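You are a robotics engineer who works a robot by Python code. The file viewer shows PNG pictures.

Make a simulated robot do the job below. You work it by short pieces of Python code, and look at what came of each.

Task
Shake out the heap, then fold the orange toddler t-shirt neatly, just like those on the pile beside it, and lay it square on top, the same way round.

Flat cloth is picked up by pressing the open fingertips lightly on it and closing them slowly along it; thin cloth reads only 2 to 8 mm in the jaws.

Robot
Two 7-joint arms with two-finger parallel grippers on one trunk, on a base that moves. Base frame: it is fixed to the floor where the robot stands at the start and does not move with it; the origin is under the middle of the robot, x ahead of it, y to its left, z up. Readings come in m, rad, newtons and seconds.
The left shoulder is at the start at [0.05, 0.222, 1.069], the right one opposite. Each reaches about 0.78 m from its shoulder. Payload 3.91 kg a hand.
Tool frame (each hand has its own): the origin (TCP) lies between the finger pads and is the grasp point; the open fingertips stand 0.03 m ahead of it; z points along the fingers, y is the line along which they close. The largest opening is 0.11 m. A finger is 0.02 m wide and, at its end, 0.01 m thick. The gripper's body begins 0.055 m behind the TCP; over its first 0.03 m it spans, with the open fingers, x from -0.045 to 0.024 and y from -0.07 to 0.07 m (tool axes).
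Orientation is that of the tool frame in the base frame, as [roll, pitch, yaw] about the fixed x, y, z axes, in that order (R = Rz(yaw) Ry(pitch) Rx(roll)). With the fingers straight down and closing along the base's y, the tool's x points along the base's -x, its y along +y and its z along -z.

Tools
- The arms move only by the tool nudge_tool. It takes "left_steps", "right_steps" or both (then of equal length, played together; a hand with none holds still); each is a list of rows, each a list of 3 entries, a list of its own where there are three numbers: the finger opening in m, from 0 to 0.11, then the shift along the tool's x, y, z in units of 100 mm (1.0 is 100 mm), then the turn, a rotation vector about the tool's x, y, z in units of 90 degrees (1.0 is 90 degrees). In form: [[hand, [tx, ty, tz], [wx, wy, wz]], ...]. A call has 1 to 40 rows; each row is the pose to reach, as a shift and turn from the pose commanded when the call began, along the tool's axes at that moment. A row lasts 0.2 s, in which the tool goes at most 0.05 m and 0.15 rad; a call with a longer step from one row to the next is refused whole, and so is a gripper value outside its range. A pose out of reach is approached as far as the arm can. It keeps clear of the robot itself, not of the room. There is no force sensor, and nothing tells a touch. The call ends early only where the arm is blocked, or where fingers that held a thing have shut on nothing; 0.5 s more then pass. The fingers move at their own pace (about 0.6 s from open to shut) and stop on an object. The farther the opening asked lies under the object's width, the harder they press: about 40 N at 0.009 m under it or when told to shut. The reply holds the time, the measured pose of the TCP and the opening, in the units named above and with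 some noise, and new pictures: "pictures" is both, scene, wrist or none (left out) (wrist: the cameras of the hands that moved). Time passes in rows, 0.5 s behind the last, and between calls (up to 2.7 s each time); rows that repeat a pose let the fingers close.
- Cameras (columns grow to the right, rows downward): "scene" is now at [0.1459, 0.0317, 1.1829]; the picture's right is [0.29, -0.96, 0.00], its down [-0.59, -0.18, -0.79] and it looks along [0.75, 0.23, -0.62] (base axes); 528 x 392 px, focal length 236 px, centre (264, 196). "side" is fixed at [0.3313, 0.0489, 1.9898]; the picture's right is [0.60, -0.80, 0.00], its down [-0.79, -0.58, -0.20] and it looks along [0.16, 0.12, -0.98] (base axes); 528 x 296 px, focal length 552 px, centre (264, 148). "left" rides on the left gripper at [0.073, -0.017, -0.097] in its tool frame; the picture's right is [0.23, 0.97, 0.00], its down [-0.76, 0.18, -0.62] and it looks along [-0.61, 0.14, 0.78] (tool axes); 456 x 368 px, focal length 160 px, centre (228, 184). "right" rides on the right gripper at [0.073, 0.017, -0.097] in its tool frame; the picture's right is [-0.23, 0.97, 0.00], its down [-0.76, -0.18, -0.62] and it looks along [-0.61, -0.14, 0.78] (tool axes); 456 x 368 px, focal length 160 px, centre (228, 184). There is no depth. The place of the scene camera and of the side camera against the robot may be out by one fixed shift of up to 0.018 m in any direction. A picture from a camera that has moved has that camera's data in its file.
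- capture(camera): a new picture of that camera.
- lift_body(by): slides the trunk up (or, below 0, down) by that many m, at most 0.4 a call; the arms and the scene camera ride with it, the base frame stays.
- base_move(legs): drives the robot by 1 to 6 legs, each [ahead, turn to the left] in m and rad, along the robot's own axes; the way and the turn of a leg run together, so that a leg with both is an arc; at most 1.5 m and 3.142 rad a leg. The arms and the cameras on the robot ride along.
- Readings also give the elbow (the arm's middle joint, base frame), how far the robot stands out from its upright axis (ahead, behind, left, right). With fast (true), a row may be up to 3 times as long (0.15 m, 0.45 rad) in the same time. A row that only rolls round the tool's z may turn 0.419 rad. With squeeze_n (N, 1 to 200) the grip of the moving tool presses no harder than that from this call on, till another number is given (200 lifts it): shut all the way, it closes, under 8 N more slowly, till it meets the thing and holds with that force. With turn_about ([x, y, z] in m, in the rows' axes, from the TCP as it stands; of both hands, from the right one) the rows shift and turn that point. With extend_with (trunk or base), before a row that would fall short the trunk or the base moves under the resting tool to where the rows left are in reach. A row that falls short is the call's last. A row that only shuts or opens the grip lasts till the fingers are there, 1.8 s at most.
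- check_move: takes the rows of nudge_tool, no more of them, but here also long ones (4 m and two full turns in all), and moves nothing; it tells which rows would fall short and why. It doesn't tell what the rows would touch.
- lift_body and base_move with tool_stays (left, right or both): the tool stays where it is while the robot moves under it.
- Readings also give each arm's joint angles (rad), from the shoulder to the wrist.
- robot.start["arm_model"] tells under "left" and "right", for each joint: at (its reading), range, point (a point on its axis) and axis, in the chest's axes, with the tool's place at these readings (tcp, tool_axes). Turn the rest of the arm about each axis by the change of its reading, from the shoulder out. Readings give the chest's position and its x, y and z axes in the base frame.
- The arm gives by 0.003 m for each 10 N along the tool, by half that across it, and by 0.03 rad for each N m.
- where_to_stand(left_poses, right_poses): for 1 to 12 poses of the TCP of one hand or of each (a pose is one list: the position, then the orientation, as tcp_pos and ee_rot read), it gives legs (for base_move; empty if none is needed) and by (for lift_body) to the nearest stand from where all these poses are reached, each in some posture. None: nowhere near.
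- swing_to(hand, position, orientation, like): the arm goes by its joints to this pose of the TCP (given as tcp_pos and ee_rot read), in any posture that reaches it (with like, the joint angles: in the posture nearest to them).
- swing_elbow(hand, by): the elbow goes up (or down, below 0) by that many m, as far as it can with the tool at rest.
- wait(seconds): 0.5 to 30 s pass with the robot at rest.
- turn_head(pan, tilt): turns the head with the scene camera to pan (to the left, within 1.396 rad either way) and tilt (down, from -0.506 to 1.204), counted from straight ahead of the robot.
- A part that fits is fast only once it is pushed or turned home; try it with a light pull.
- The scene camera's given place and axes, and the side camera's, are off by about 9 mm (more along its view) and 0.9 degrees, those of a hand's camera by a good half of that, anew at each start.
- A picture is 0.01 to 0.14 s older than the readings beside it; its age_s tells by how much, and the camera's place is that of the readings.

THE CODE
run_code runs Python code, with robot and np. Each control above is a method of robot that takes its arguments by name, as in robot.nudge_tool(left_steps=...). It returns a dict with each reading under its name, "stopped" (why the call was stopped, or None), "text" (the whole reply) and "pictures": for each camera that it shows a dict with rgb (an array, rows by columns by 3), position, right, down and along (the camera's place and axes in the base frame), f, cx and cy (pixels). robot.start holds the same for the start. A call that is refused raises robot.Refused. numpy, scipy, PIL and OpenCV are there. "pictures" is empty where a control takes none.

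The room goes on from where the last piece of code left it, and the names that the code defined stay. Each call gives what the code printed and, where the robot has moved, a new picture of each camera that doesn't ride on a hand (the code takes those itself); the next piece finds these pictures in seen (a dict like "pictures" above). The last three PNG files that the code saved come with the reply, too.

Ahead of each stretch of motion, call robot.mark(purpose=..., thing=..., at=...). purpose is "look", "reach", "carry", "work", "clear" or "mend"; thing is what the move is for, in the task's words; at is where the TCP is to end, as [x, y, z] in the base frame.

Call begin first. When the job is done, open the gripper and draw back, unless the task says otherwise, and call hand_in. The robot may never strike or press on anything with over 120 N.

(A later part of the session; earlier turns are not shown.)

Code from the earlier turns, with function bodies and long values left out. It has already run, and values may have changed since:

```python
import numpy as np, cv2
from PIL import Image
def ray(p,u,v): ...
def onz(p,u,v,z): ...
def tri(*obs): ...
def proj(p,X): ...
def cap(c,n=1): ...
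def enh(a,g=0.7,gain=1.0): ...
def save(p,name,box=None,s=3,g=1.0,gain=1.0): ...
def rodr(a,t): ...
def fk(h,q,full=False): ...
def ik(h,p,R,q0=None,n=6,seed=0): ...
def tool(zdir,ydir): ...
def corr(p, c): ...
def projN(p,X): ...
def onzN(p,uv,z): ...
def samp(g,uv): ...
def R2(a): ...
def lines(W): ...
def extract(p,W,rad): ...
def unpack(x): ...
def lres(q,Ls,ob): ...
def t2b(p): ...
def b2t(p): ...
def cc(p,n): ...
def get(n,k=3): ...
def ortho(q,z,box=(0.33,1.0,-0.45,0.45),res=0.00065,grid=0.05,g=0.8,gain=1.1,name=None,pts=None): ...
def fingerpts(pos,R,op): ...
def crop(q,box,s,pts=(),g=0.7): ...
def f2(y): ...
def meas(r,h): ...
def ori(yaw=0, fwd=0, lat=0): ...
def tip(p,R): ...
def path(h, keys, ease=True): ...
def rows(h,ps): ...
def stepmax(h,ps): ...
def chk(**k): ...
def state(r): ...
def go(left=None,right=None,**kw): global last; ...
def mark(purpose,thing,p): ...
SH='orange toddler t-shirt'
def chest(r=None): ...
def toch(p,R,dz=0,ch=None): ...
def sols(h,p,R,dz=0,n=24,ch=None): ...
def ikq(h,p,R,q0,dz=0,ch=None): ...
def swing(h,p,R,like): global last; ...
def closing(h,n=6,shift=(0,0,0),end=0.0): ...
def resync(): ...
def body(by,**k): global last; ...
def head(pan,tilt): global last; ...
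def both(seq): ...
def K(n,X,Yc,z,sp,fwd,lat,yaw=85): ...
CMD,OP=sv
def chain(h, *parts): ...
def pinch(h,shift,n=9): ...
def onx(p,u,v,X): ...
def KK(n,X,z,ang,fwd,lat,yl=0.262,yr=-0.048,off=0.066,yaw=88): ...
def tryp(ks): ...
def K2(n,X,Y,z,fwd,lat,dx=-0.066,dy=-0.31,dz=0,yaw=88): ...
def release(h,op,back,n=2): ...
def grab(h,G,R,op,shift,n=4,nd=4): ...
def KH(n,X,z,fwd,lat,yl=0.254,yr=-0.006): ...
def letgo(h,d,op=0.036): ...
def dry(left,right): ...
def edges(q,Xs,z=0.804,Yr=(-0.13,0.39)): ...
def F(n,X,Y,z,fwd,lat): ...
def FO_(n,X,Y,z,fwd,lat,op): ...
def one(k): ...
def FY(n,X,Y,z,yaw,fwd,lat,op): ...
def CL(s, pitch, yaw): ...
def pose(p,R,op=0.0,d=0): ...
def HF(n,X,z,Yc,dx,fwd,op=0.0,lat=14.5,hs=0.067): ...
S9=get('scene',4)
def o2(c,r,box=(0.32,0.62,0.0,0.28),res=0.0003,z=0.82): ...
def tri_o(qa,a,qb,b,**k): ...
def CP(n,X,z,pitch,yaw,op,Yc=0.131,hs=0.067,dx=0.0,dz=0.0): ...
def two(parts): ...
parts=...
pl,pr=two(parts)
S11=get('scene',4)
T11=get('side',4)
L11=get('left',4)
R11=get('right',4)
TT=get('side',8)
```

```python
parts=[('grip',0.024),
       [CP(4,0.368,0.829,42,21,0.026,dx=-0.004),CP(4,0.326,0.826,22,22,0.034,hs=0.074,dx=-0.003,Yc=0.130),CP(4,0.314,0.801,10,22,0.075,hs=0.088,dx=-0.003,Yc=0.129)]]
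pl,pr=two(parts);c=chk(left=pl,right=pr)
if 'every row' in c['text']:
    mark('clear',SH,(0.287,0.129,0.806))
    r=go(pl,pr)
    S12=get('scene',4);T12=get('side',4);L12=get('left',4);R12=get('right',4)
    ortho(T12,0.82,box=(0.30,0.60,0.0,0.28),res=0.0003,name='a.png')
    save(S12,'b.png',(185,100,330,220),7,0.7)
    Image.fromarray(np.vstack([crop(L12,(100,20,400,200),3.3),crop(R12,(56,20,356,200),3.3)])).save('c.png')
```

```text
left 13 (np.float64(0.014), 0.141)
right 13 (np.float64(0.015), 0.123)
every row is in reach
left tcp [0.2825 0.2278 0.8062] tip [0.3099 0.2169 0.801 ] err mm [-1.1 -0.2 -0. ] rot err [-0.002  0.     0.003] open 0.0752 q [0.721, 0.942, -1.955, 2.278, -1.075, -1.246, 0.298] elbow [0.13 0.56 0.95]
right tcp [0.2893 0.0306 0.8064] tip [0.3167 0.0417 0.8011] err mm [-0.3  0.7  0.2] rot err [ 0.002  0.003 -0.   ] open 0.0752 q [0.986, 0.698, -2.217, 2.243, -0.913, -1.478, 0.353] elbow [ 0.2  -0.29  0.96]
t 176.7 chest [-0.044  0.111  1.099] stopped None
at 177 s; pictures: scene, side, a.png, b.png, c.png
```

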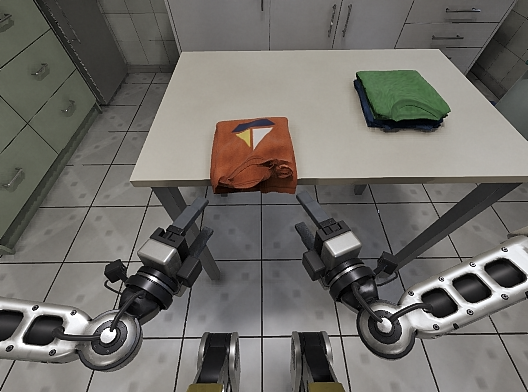

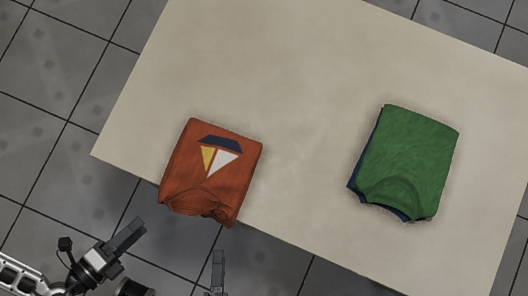

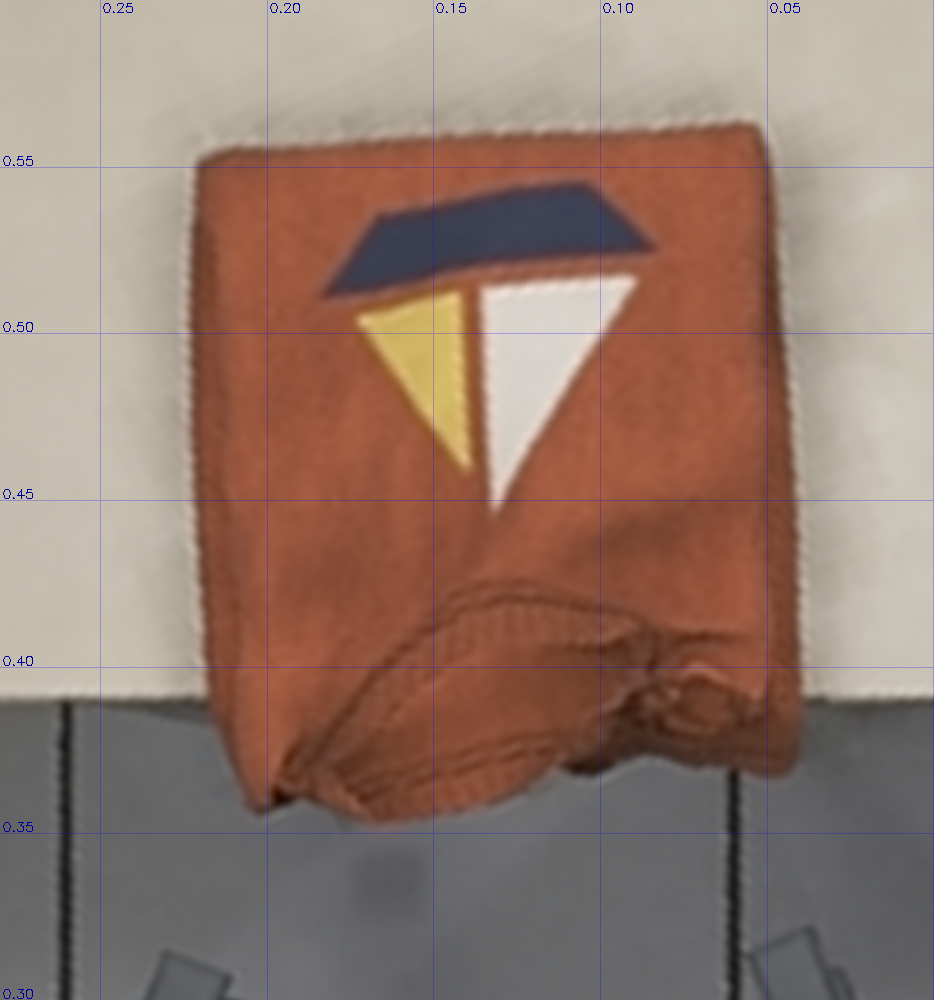

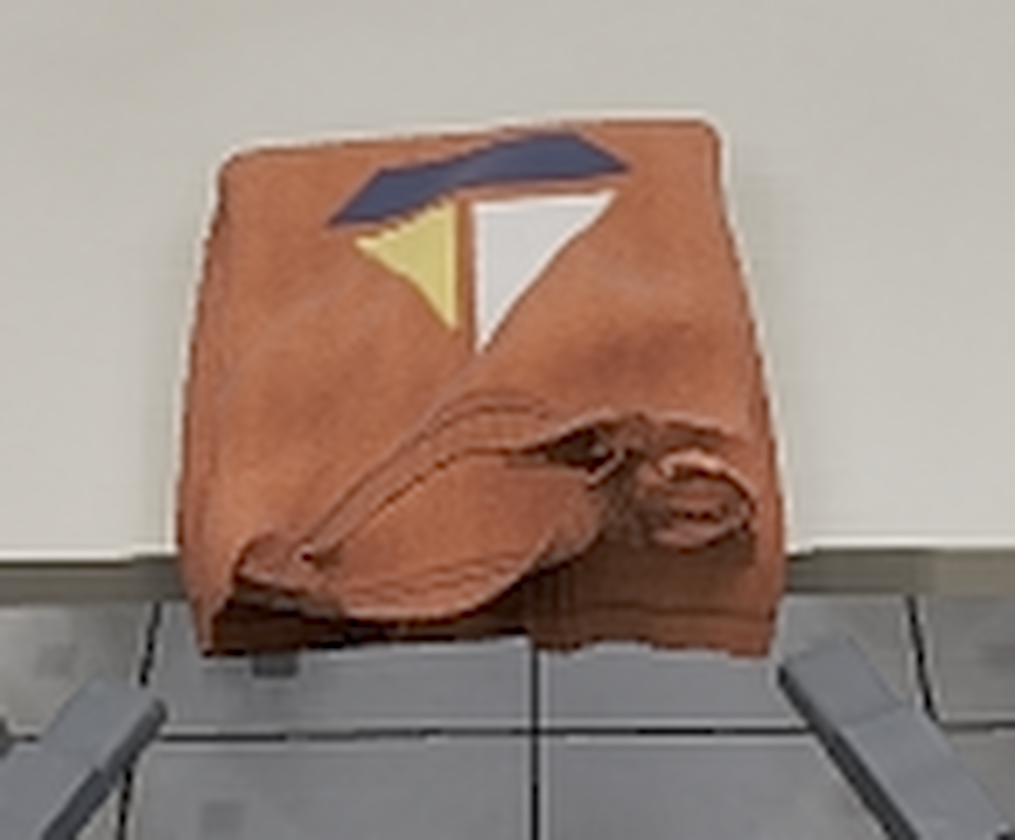

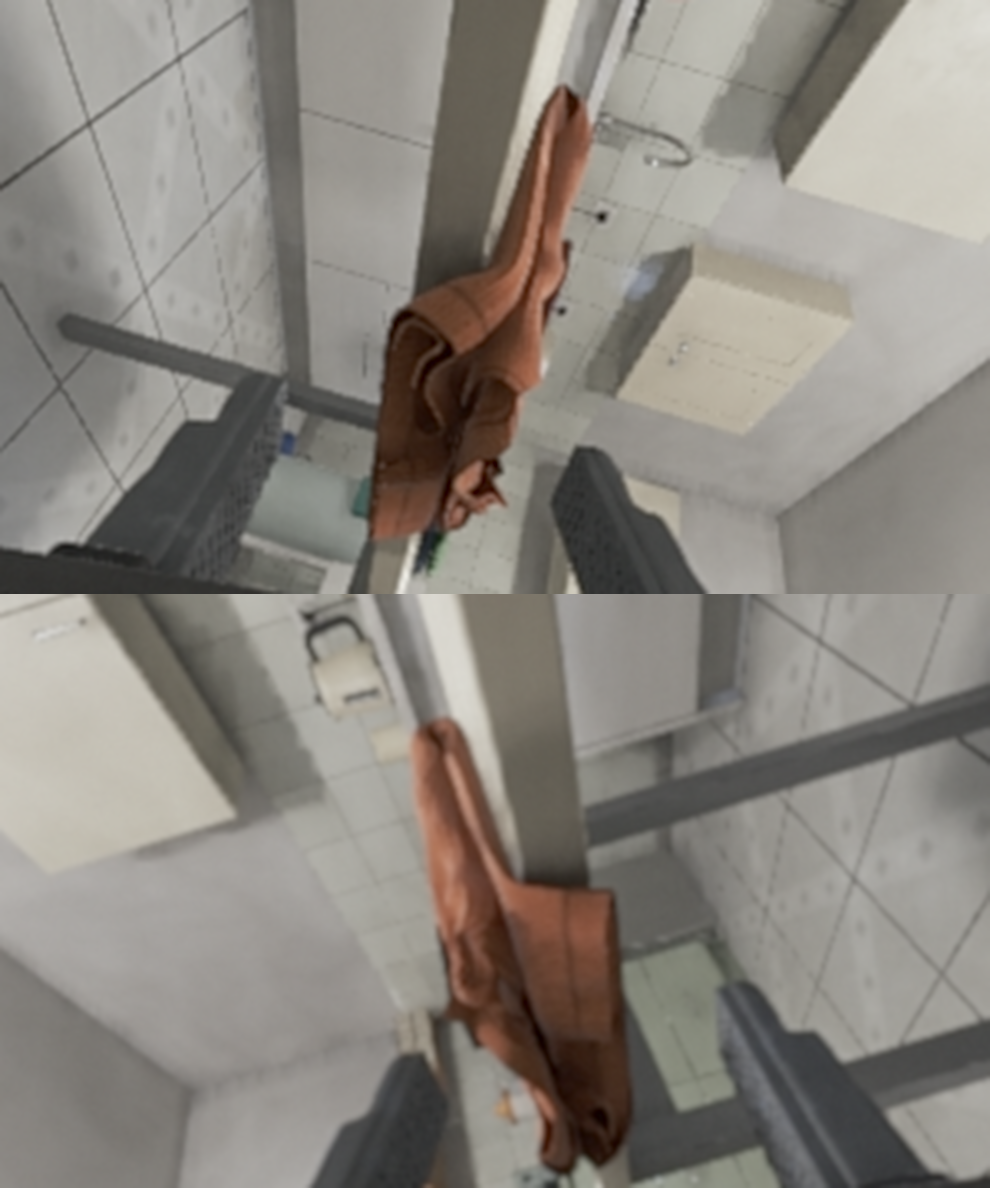

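```python
S12=get('scene',10);T12=get('side',10);L12=get('left',8);R12=get('right',8)
Image.fromarray(np.vstack([crop(S12,(205,150,305,200),10,g=0.6),ortho(T12,0.815,box=(0.34,0.45,0.025,0.225),res=0.0002,g=0.6,grid=0.025)[:,:1000]])).save('a.png')
save(L12,'b.png',(200,90,290,195),10,0.55)
save(R12,'c.png',(165,90,260,200),10,0.55)
```

```text
at 177 s; pictures: a.png, b.png, c.png
```

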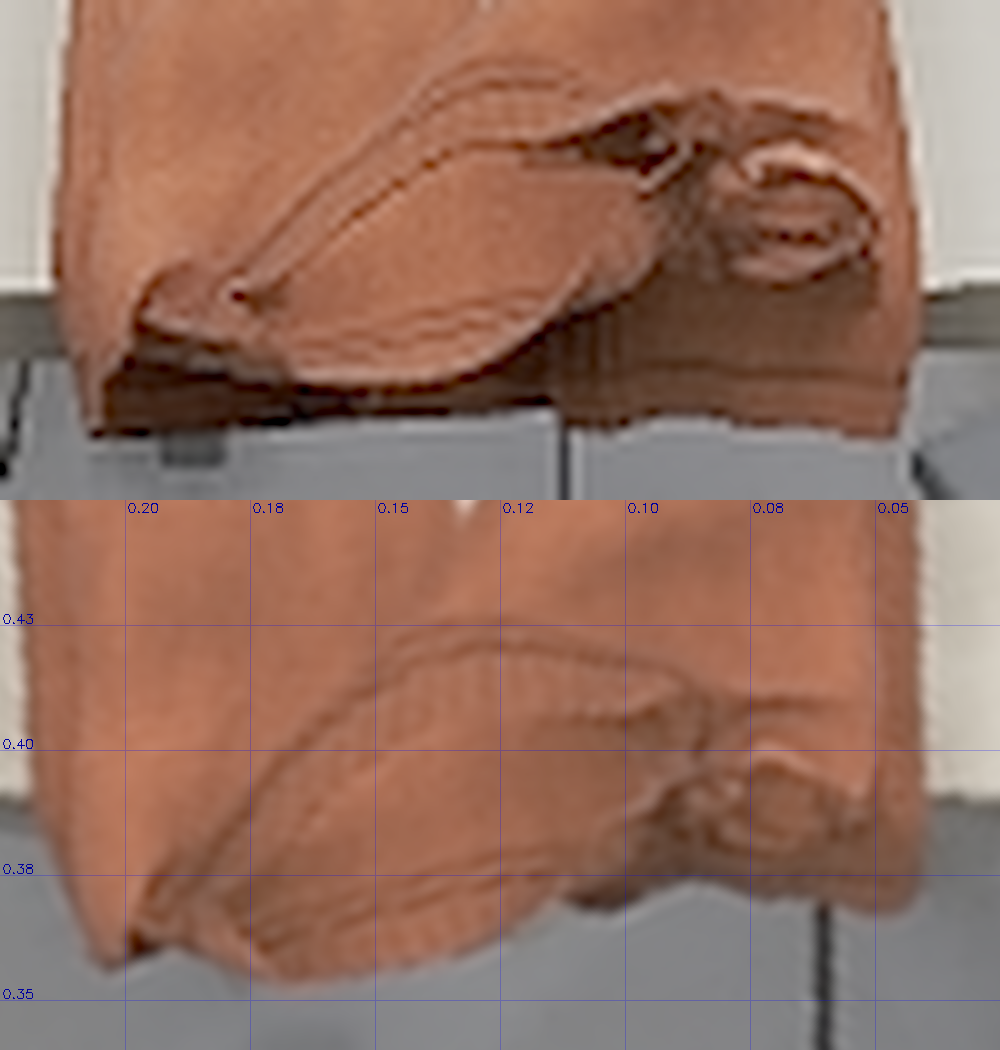

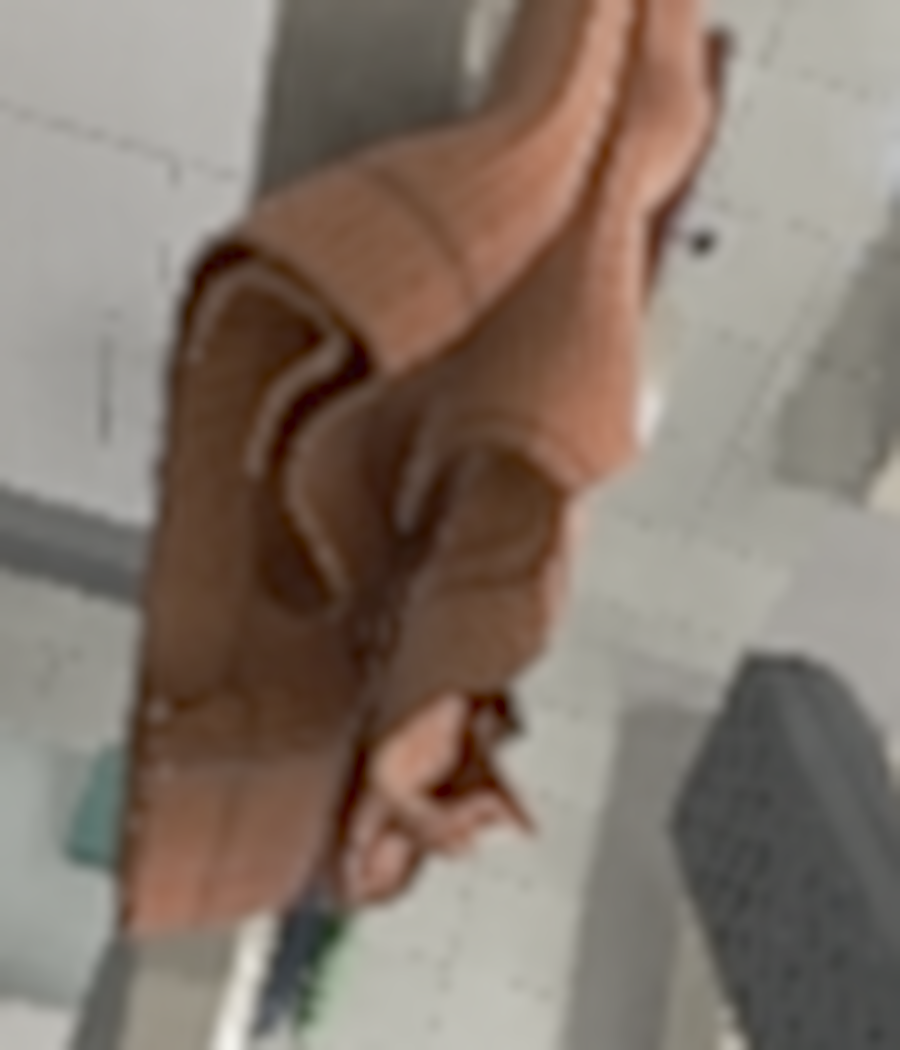

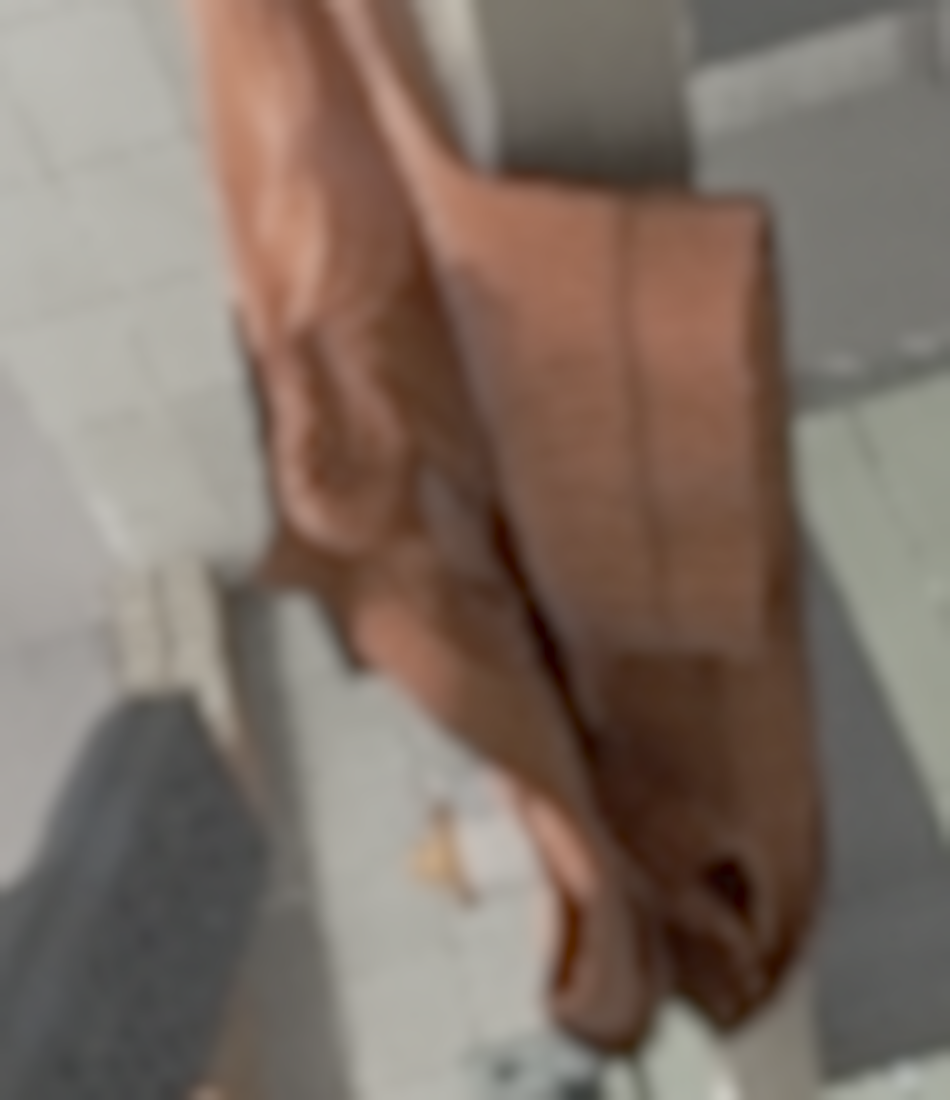

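```python
def pS(c,r): return (S12,205+c/10,150+r/10)
def pL(c,r): return (L12,200+c/10,90+r/10)
def pR(c,r): return (R12,165+c/10,90+r/10)
def pT(c,r): return (T12,*proj(T12,np.array([0.45-(r-500)*0.0002,0.225-c*0.0002,0.815])))
print('spike',tri(pL(535,830),pR(255,580)))
print('spike2',tri(pL(460,855),pR(360,670)))
print('hem R corner',tri(pS(895,435),pR(770,205)),tri(pS(895,435),pT(905,912)),tri(pS(895,435),pL(125,935)))
print('hem R flap end',tri(pS(562,428),pR(765,655)))
print('hem L corner',tri(pS(92,437),pL(205,262)))
print('hem L flap top',tri(pT(108,968),pL(385,372)))
print('left arch top',tri(pS(135,320),pL(635,460)),tri(pT(135,915),pL(635,460)))
print('rosette bottom',tri(pS(790,285),pL(380,903)),tri(pS(790,285),pR(370,550)))
for n,p in [('spike',tri(pL(535,830),pR(255,580))[0]),('spike2',tri(pL(460,855),pR(360,670))[0])]:
    u=proj(S12,p);print(n,(u[0]-205)*10,(u[1]-150)*10)
# silhouettes in the wrist pictures with a height grid in the plane Y=const
def sideview(q,Y,name,box=(0.33,0.60,0.755,0.865),res=0.00027,g=0.6):
    X0,X1,z0,z1=box;xs=np.arange(X0,X1,res);zs=np.arange(z1,z0,-res)
    ZZ,XX=np.meshgrid(zs,xs,indexing='ij');uv,zz=projN(q,np.stack([XX,np.full_like(XX,Y),ZZ],-1));uv[zz<0.01]=-99
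    im=cv2.remap(np.asarray(q['rgb'],np.float32),(uv[...,0]-.5).astype(np.float32),(uv[...,1]-.5).astype(np.float32),cv2.INTER_LANCZOS4)
    im=enh(np.clip(im,0,255),g).astype(np.uint8).copy();ov=im.copy()
    for X in np.arange(np.ceil(X0/0.02)*0.02,X1,0.02):
        c=int((X-X0)/res);cv2.line(ov,(c,0),(c,im.shape[0]),(0,0,255),1)
        for t in(im,ov):cv2.putText(t,'%.2f'%X,(c+2,12),0,0.45,(0,0,160),1)
    for z in np.arange(np.ceil(z0/0.02)*0.02,z1,0.02):
        r_=int((z1-z)/res);cv2.line(ov,(0,r_),(im.shape[1],r_),(0,0,255),1)
        for t in(im,ov):cv2.putText(t,'%.2f'%z,(2,r_-2),0,0.45,(0,0,160),1)
    im=cv2.addWeighted(im,0.75,ov,0.25,0)
    if name: Image.fromarray(im).save(name)
    return im
Image.fromarray(np.vstack([sideview(R12,0.05,None),sideview(L12,0.215,None)])).save('a.png')
```

```text
spike (array([0.3993, 0.0898, 0.8462]), [0.0004, 0.0004])
spike2 (array([0.3835, 0.0968, 0.8339]), [0.0008, 0.0008])
hem R corner (array([0.3795, 0.0424, 0.7684]), [0.0022, 0.0022]) (array([0.3685, 0.0461, 0.7809]), [0.0002, 0.0002]) (array([0.3752, 0.0455, 0.7746]), [0.002, 0.002])
hem R flap end (array([0.3771, 0.1149, 0.7759]), [0.002, 0.002])
hem L corner (array([0.3705, 0.2138, 0.7779]), [0.0022, 0.0022])
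hem L flap top (array([0.3588, 0.2092, 0.7994]), [0.0033, 0.0033])
left arch top (array([0.3672, 0.2004, 0.8286]), [0.004, 0.004]) (array([0.369 , 0.1982, 0.8305]), [0.004, 0.004])
rosette bottom (array([0.3812, 0.0717, 0.8207]), [0.004, 0.004]) (array([0.3749, 0.0693, 0.8249]), [0.0016, 0.0016])
spike 689.8299614160379 113.08071329790437
spike2 655.0127757116098 216.65015424822116
at 177 s; pictures: a.png
```

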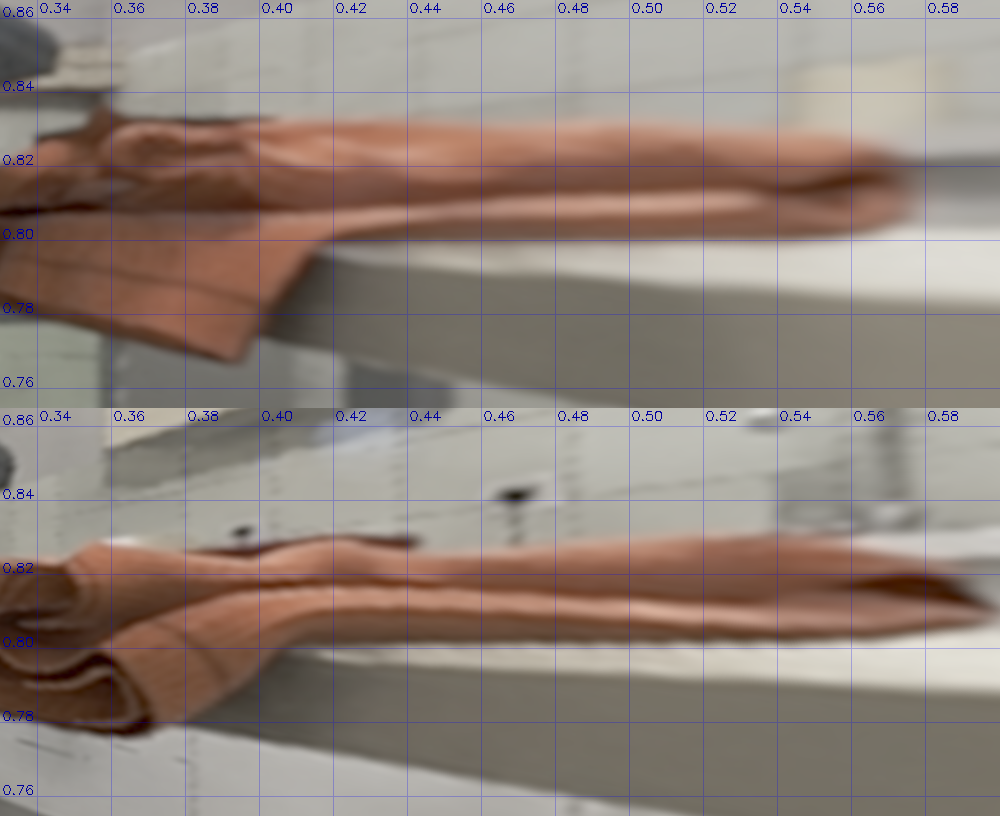

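```python
def upax(R): return R[:,1] if R[2,1]>0 else -R[:,1]
def KC(n,s,C,pitch,yaw,op,finger=1):
    # key from the inner tip edge of the upper (finger=1) / lower (-1) finger, or the middle (0)
    R=CL(s,pitch,yaw);return (n,tip(np.array(C)-finger*op/2*upax(R),R),R,op)
kl=[KC(5,1,(0.348,0.203,0.800),10,22,0.085,0),KC(5,1,(0.383,0.189,0.803),10,22,0.085,0)]
kr=[KC(5,-1,(0.372,0.070,0.868),38,18,0.085),KC(3,-1,(0.410,0.085,0.862),54,15,0.085),KC(2,-1,(0.423,0.089,0.839),60,15,0.085)]
pl=path('left',kl);pr=path('right',kr)
c=chk(left=pl,right=pr)
for p in pr:
    t=p[0]+0.03*p[1][:,2];u=upax(p[1]);print((t+p[2]/2*u).round(3),(t-p[2]/2*u).round(3))
```

```text
left 10 (np.float64(0.009), 0.0)
right 10 (np.float64(0.015), 0.113)
every row is in reach
[0.327 0.046 0.843] [0.311 0.04  0.769]
[0.336 0.052 0.853] [0.312 0.043 0.779]
[0.347 0.058 0.861] [0.315 0.046 0.788]
[0.359 0.064 0.866] [0.318 0.05  0.796]
[0.372 0.07  0.868] [0.322 0.054 0.801]
[0.385 0.076 0.867] [0.329 0.059 0.805]
[0.399 0.081 0.866] [0.337 0.064 0.809]
[0.41  0.085 0.862] [0.344 0.067 0.812]
[0.42  0.088 0.849] [0.35  0.07  0.804]
[0.423 0.089 0.839] [0.352 0.07  0.796]
at 177 s; pictures: scene, side
```

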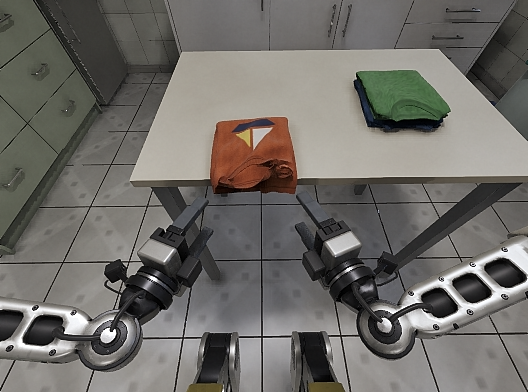

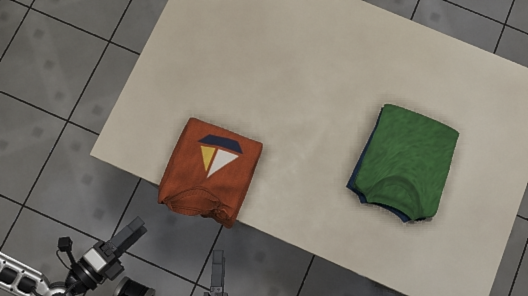

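```python
mark('reach',SH,(0.356,0.200,0.808))
r=go(pl,pr)
S13=get('scene',6);T13=get('side',6);L13=get('left',6);R13=get('right',6)
save(S13,'a.png',(185,110,330,230),7,0.65)
save(L13,'b.png',(170,40,330,200),6,0.6)
save(R13,'c.png',(130,50,290,200),6,0.6)
```

```text
left tcp [0.3553 0.2003 0.8082] tip [0.3827 0.1893 0.803 ] err mm [-0.3  0.2 -0. ] rot err [-0.    -0.001  0.003] open 0.0861 q [0.841, 0.815, -1.852, 2.129, -0.864, -1.145, 0.291] elbow [0.17 0.54 0.95]
right tcp [0.3728 0.0757 0.8441] tip [0.3872 0.0797 0.8181] err mm [-0.1  0.1  0.4] rot err [0.003 0.003 0.003] open 0.0861 q [1.36, 0.499, -1.682, 2.075, 0.787, -1.368, -0.161] elbow [ 0.27 -0.24  1.04]
t 179.1 chest [-0.044  0.111  1.1  ] stopped None
at 179 s; pictures: scene, side, a.png, b.png, c.png
```

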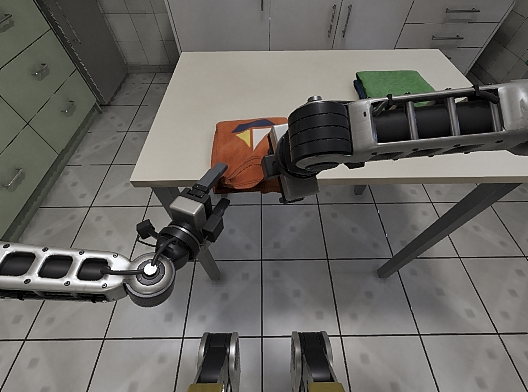

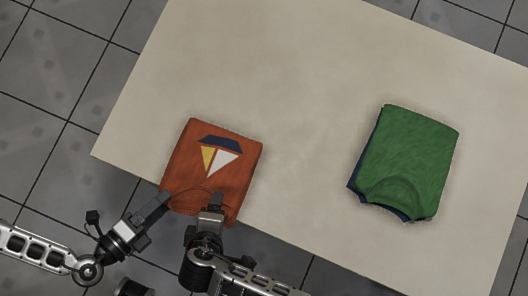

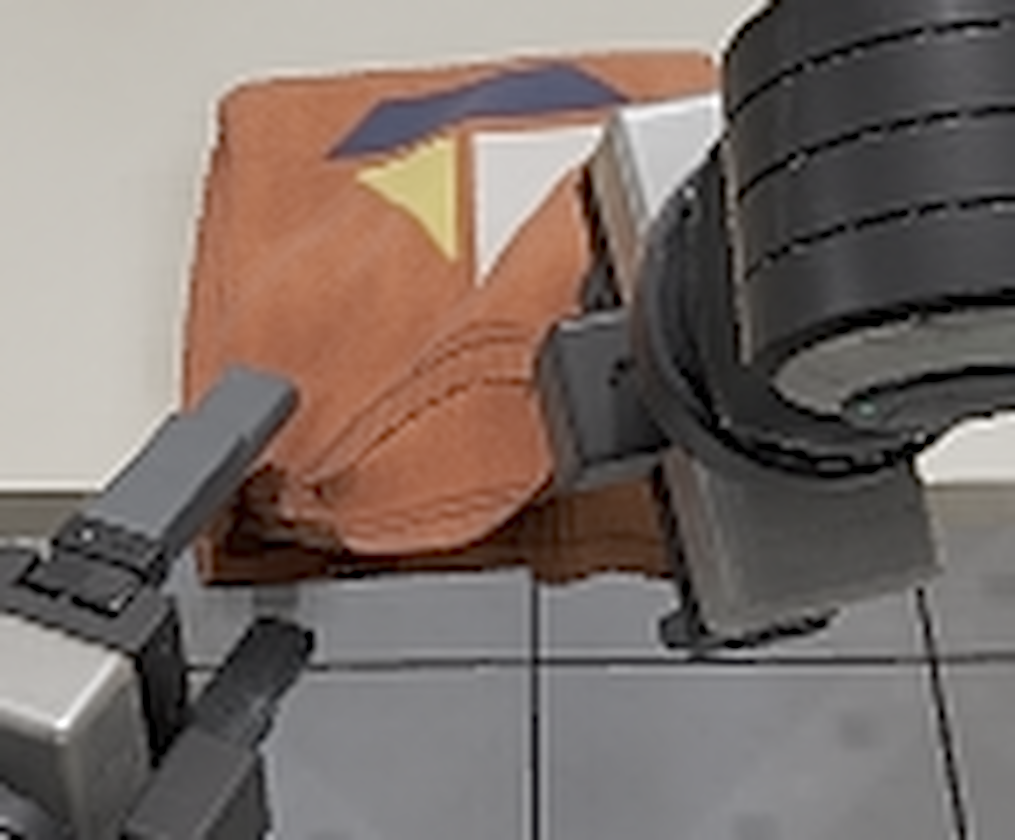

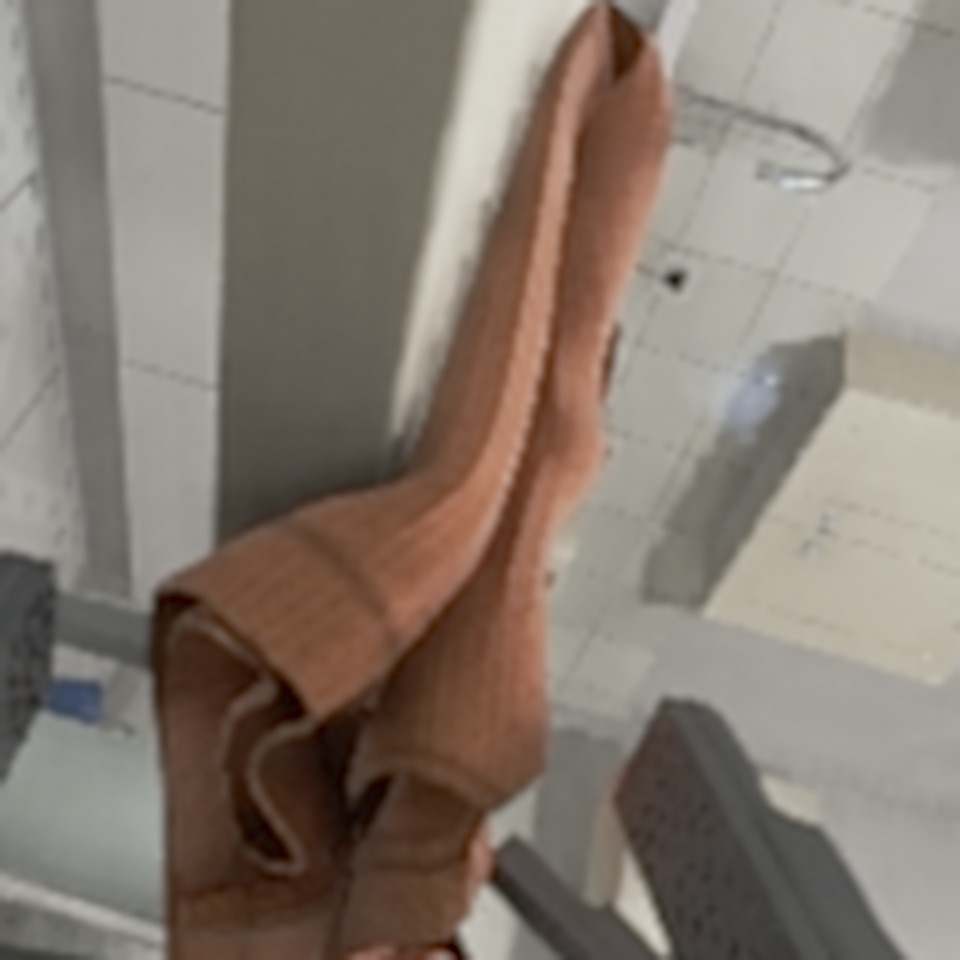

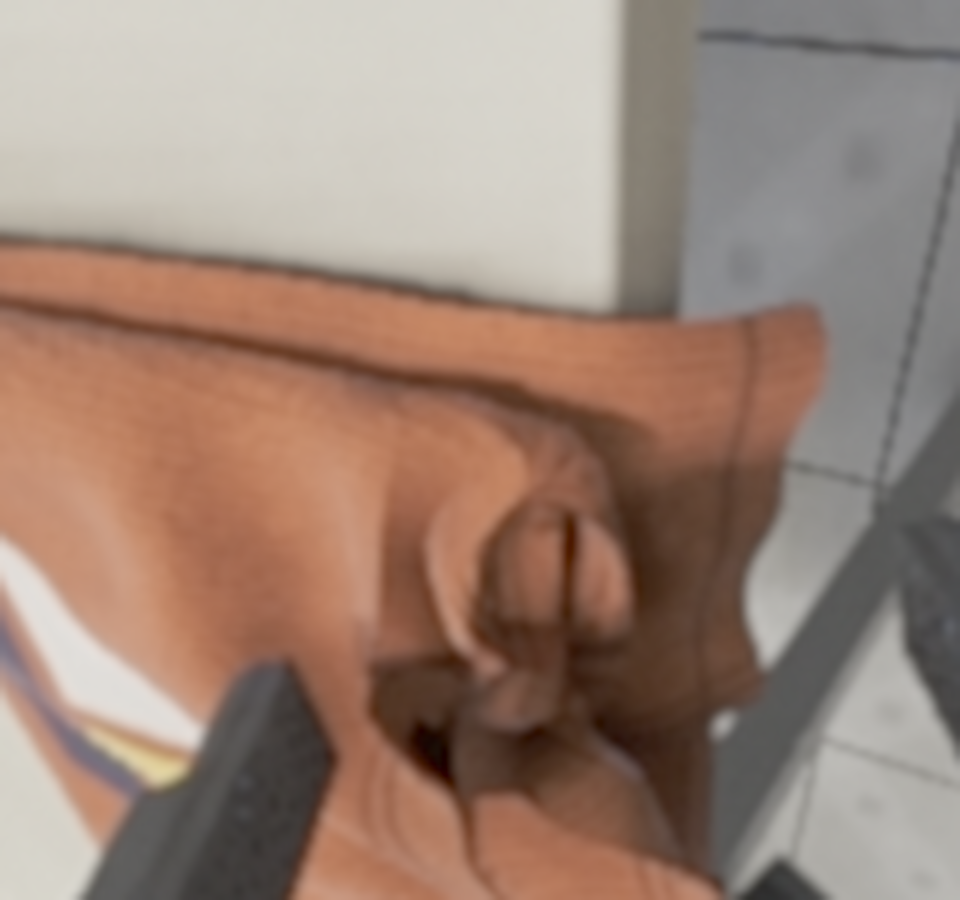

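```python
mark('reach',SH,(0.356,0.200,0.811))
k=KC(1,1,(0.383,0.189,0.805),10,22,0.0,0)
r=go(left=[(CMD['left'][0],CMD['left'][1],0.0)])
kr=[KC(2,-1,(0.407,0.087,0.834),58,15,0.085),KC(2,-1,(0.389,0.084,0.828),52,15,0.085),KC(2,-1,(0.372,0.081,0.822),45,15,0.085)]
pr=path('right',kr);c=chk(right=pr)
mark('work',SH,pr[-1][0])
r=go(right=pr)
S14=get('scene',6);T14=get('side',6);L14=get('left',6);R14=get('right',6)
Image.fromarray(np.hstack([crop(S14,(195,110,315,210),5,g=0.65),cv2.resize(ortho(T14,0.82,box=(0.32,0.58,0.0,0.26),res=0.0005),(500,500))])).save('a.png')
save(L14,'b.png',(170,40,330,220),5,0.6)
save(R14,'c.png',(130,50,290,200),6,0.6)
```

```text
left tcp [0.3556 0.2    0.8091] tip [0.3831 0.189  0.804 ] err mm [ 0.  -0.1  0.9] rot err [-0.003 -0.002  0.003] open 0.008 q [0.841, 0.815, -1.85, 2.129, -0.866, -1.145, 0.291] elbow [0.17 0.54 0.95]
right tcp [0.3728 0.0757 0.8441] tip [0.3873 0.0797 0.8181] err mm [-0.1  0.1  0.4] rot err [0.003 0.001 0.003] open 0.0861 q [1.36, 0.499, -1.682, 2.075, 0.785, -1.368, -0.159] elbow [ 0.27 -0.24  1.04]
t 183.4 chest [-0.044  0.111  1.1  ] stopped None
right 6 (np.float64(0.014), 0.081)
every row is in reach
left tcp [0.3555 0.2    0.8089] tip [0.383  0.189  0.8038] err mm [-0.1 -0.   0.7] rot err [-0.003 -0.002  0.003] open 0.008 q [0.841, 0.815, -1.85, 2.129, -0.866, -1.143, 0.291] elbow [0.17 0.54 0.95]
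right tcp [0.322  0.0682 0.8137] tip [0.3426 0.0737 0.7926] err mm [-0.5  0.4  0.5] rot err [ 0.001 -0.003 -0.001] open 0.0861 q [1.211, 0.524, -1.883, 2.281, 0.216, -1.48, 0.117] elbow [ 0.25 -0.24  1.  ]
t 185.2 chest [-0.044  0.111  1.1  ] stopped None
at 185 s; pictures: scene, side, a.png, b.png, c.png
```

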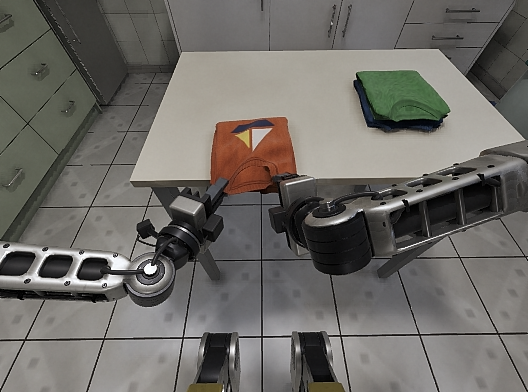

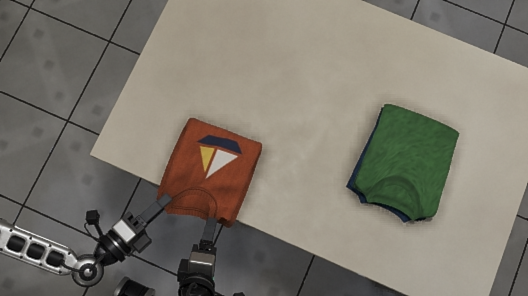

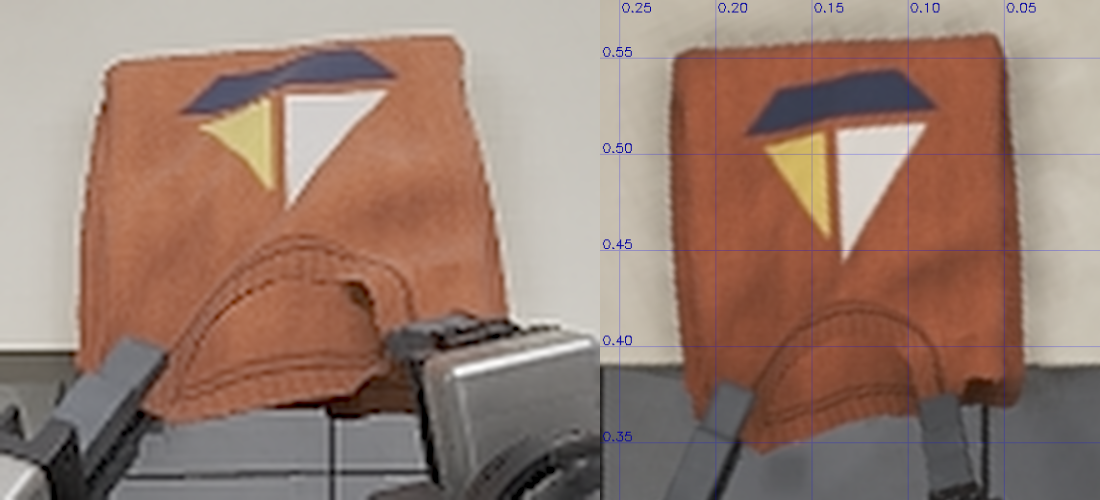

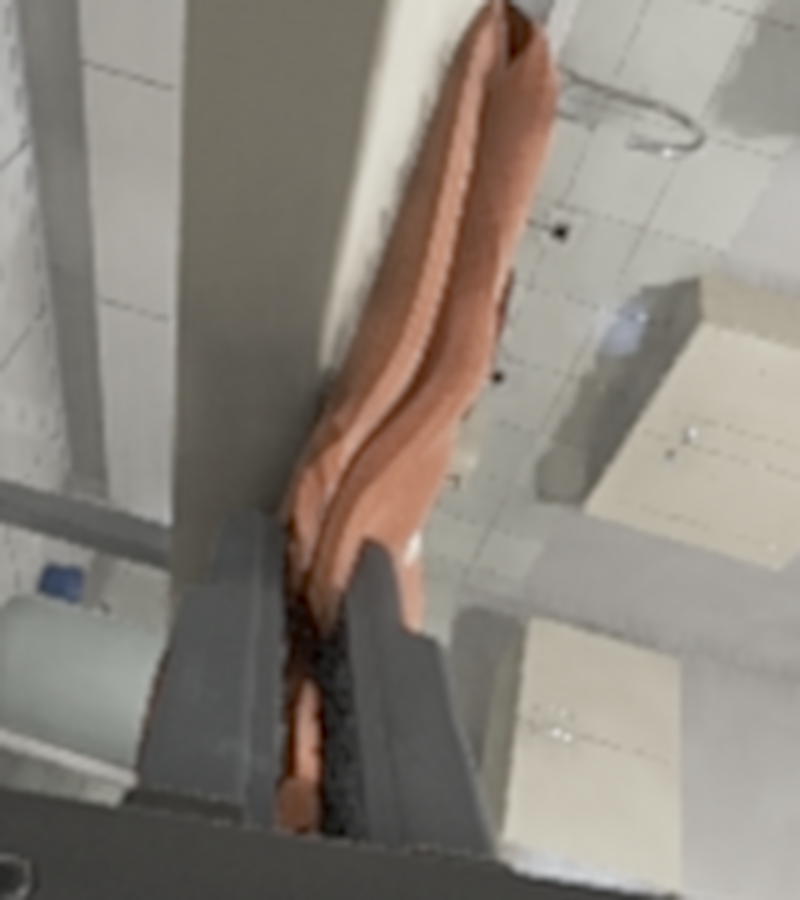

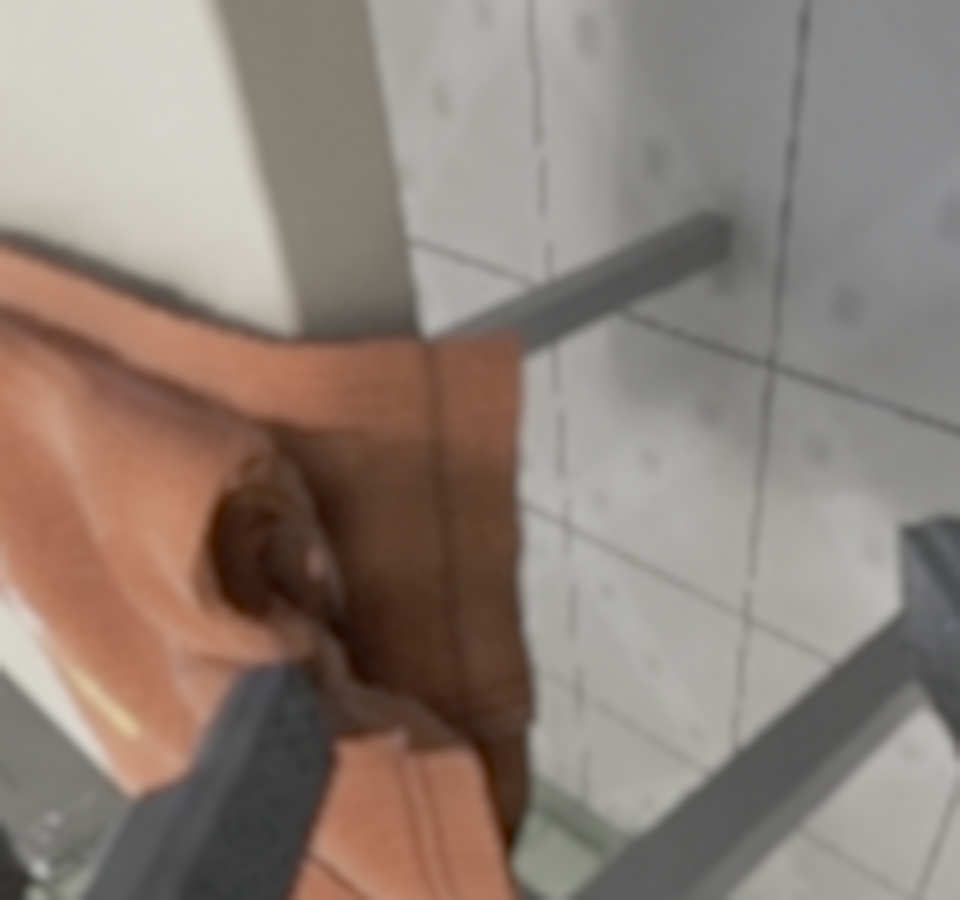

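```python
save(R14,'a.png',(130,70,330,260),5,0.55)
save(L14,'b.png',(200,110,280,220),9,0.5)
Image.fromarray(np.vstack([crop(S14,(205,160,305,205),10,g=0.55),ortho(T14,0.81,box=(0.33,0.43,0.025,0.235),res=0.0002,g=0.55,grid=0.025)[:,:1000]])).save('c.png')
# hem edge, right part: R12 and R14 / R13 rays
print(tri((R14,130+520/6,50+335/6),pR(770,205)),tri((R13,130+820/6,50+310/6),pR(770,205)),tri((R14,130+520/6,50+335/6),(R13,130+820/6,50+310/6)))
print(tri((R14,130+535/6,50+722/6),pR(765,655)),tri((R13,130+765/6,50+695/6),pR(765,655)))
```

```text
(array([0.3794, 0.0403, 0.7698]), [0.0003, 0.0003]) (array([0.3766, 0.0392, 0.7706]), [0.0011, 0.0011]) (array([0.3754, 0.0388, 0.7731]), [0.0004, 0.0004])
(array([0.3802, 0.1186, 0.7763]), [0.0017, 0.0017]) (array([0.3726, 0.1074, 0.7781]), [0.0004, 0.0004])
at 185 s; pictures: a.png, b.png, c.png
```

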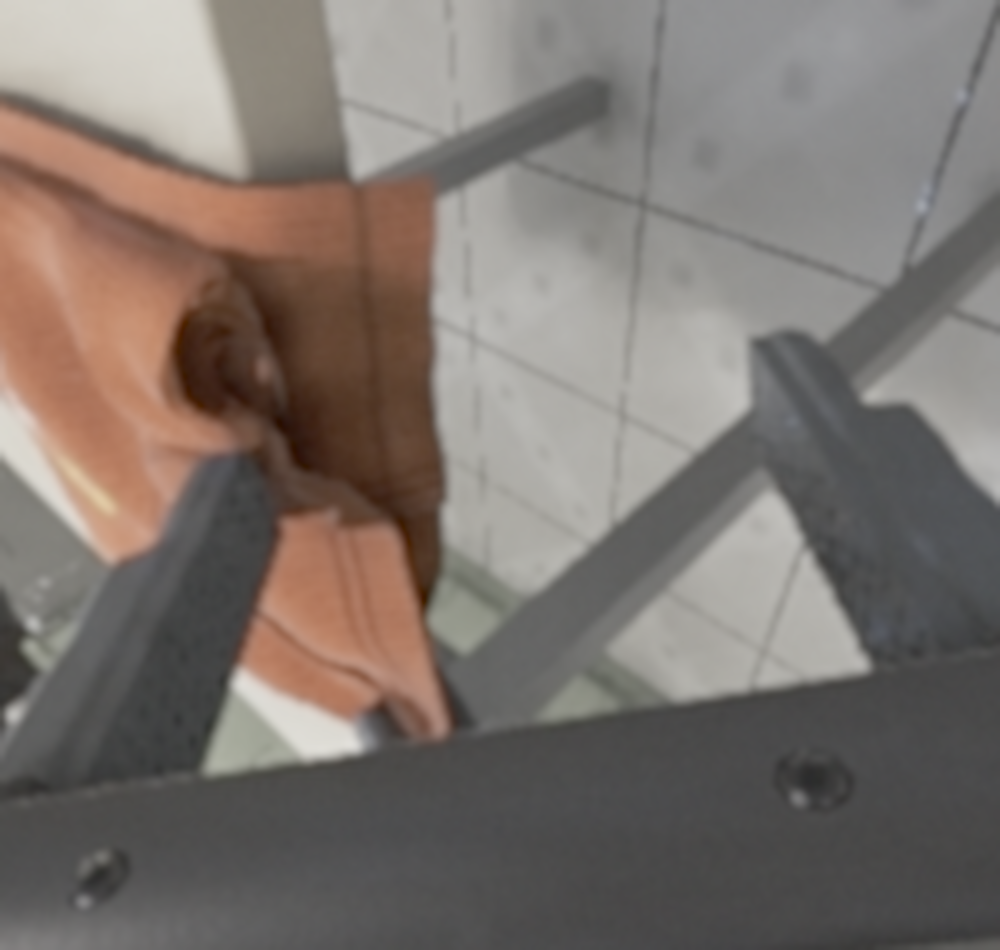

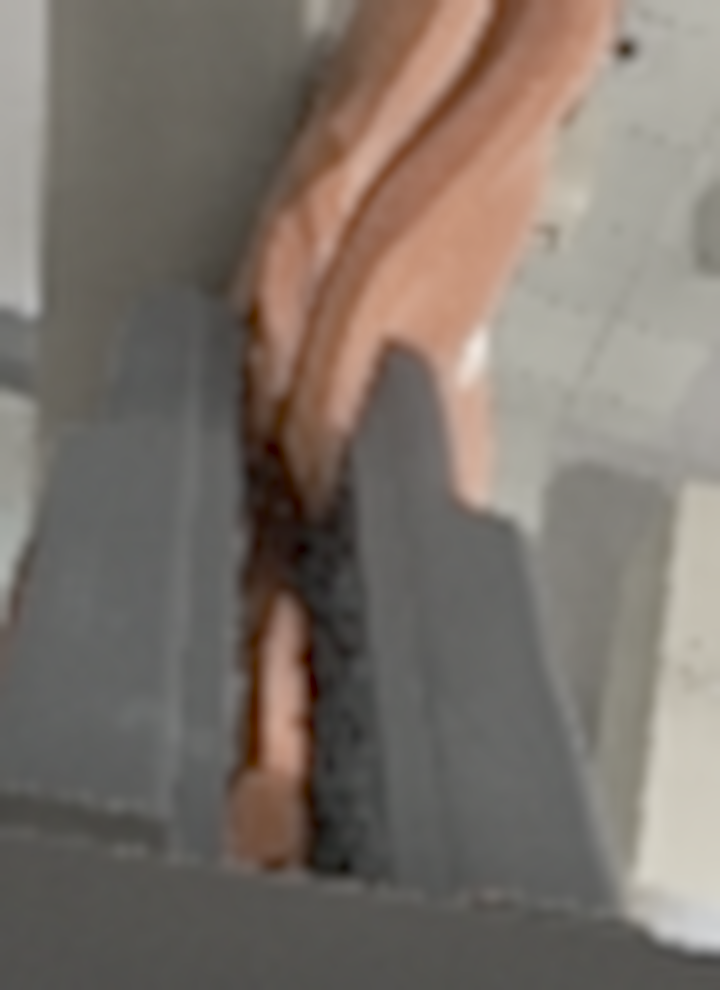

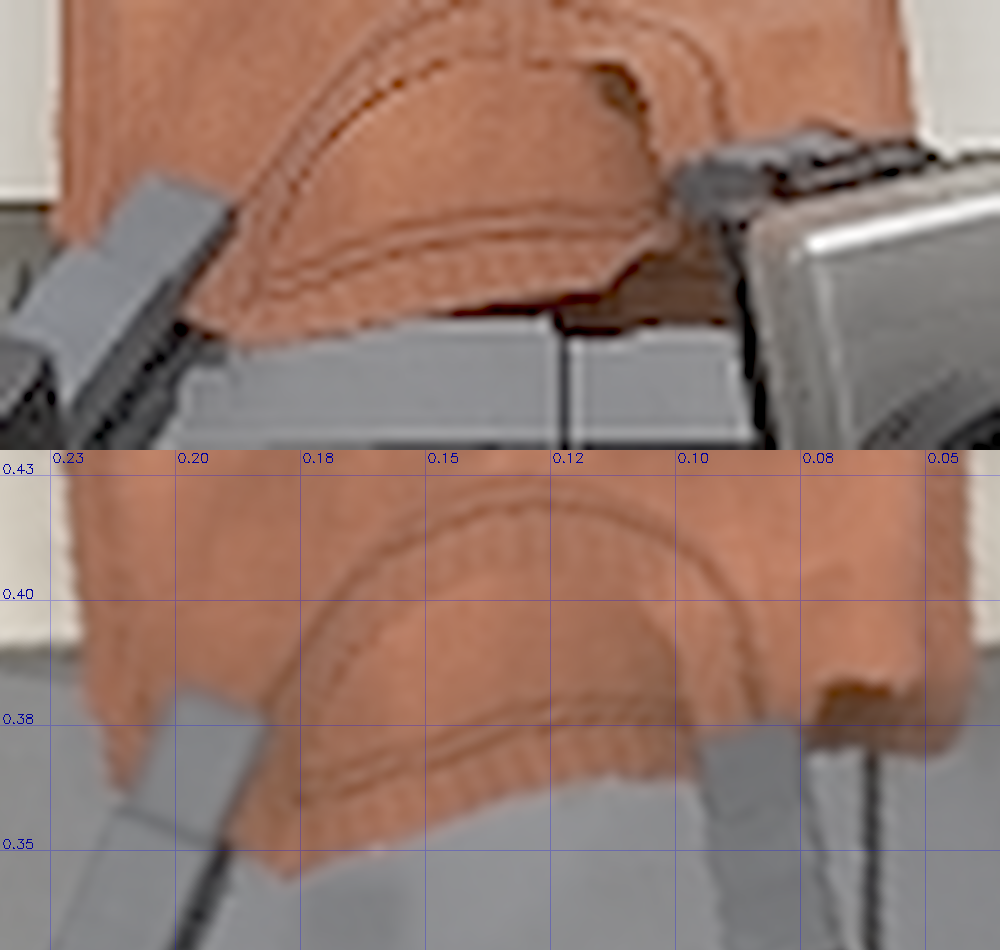

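```python
kr=[KC(3,-1,(0.368,0.081,0.835),24,14,0.08),KC(3,-1,(0.373,0.081,0.841),3,12,0.078),KC(3,-1,(0.387,0.083,0.840),-3,12,0.078)]
pr=path('right',kr);c=chk(right=pr)
for p in pr:
    t=p[0]+0.03*p[1][:,2];u=upax(p[1]);print((t+p[2]/2*u).round(3),(t-p[2]/2*u).round(3))
# table edge underside from the right wrist pictures
for q,uv in((R14,(130+340/5,70+150/5)),(R12,(165+690/10,90+150/10))):
    o,d=ray(q,*uv);t=(0.392-o[0])/d[0];print(o+t*d)
for q,uv in((R14,(130+240/5,70+150/5)),):
    o,d=ray(q,*uv);t=(0.8-o[2])/d[2];print(o+t*d)
```

```text
right 9 (np.float64(0.008), 0.155)
every row is in reach
[0.371 0.081 0.825] [0.318 0.067 0.762]
[0.37  0.081 0.83 ] [0.326 0.07  0.761]
[0.368 0.081 0.835] [0.336 0.073 0.762]
[0.369 0.081 0.838] [0.346 0.076 0.762]
[0.371 0.081 0.839] [0.358 0.078 0.762]
[0.373 0.081 0.841] [0.369 0.08  0.763]
[0.379 0.082 0.84 ] [0.378 0.082 0.762]
[0.384 0.083 0.84 ] [0.387 0.083 0.762]
[0.387 0.083 0.84 ] [0.391 0.084 0.762]
[0.392      0.03496315 0.78059349]
[0.392      0.03926309 0.77566305]
[0.39319244 0.02915702 0.8       ]
at 185 s; pictures: scene, side
```

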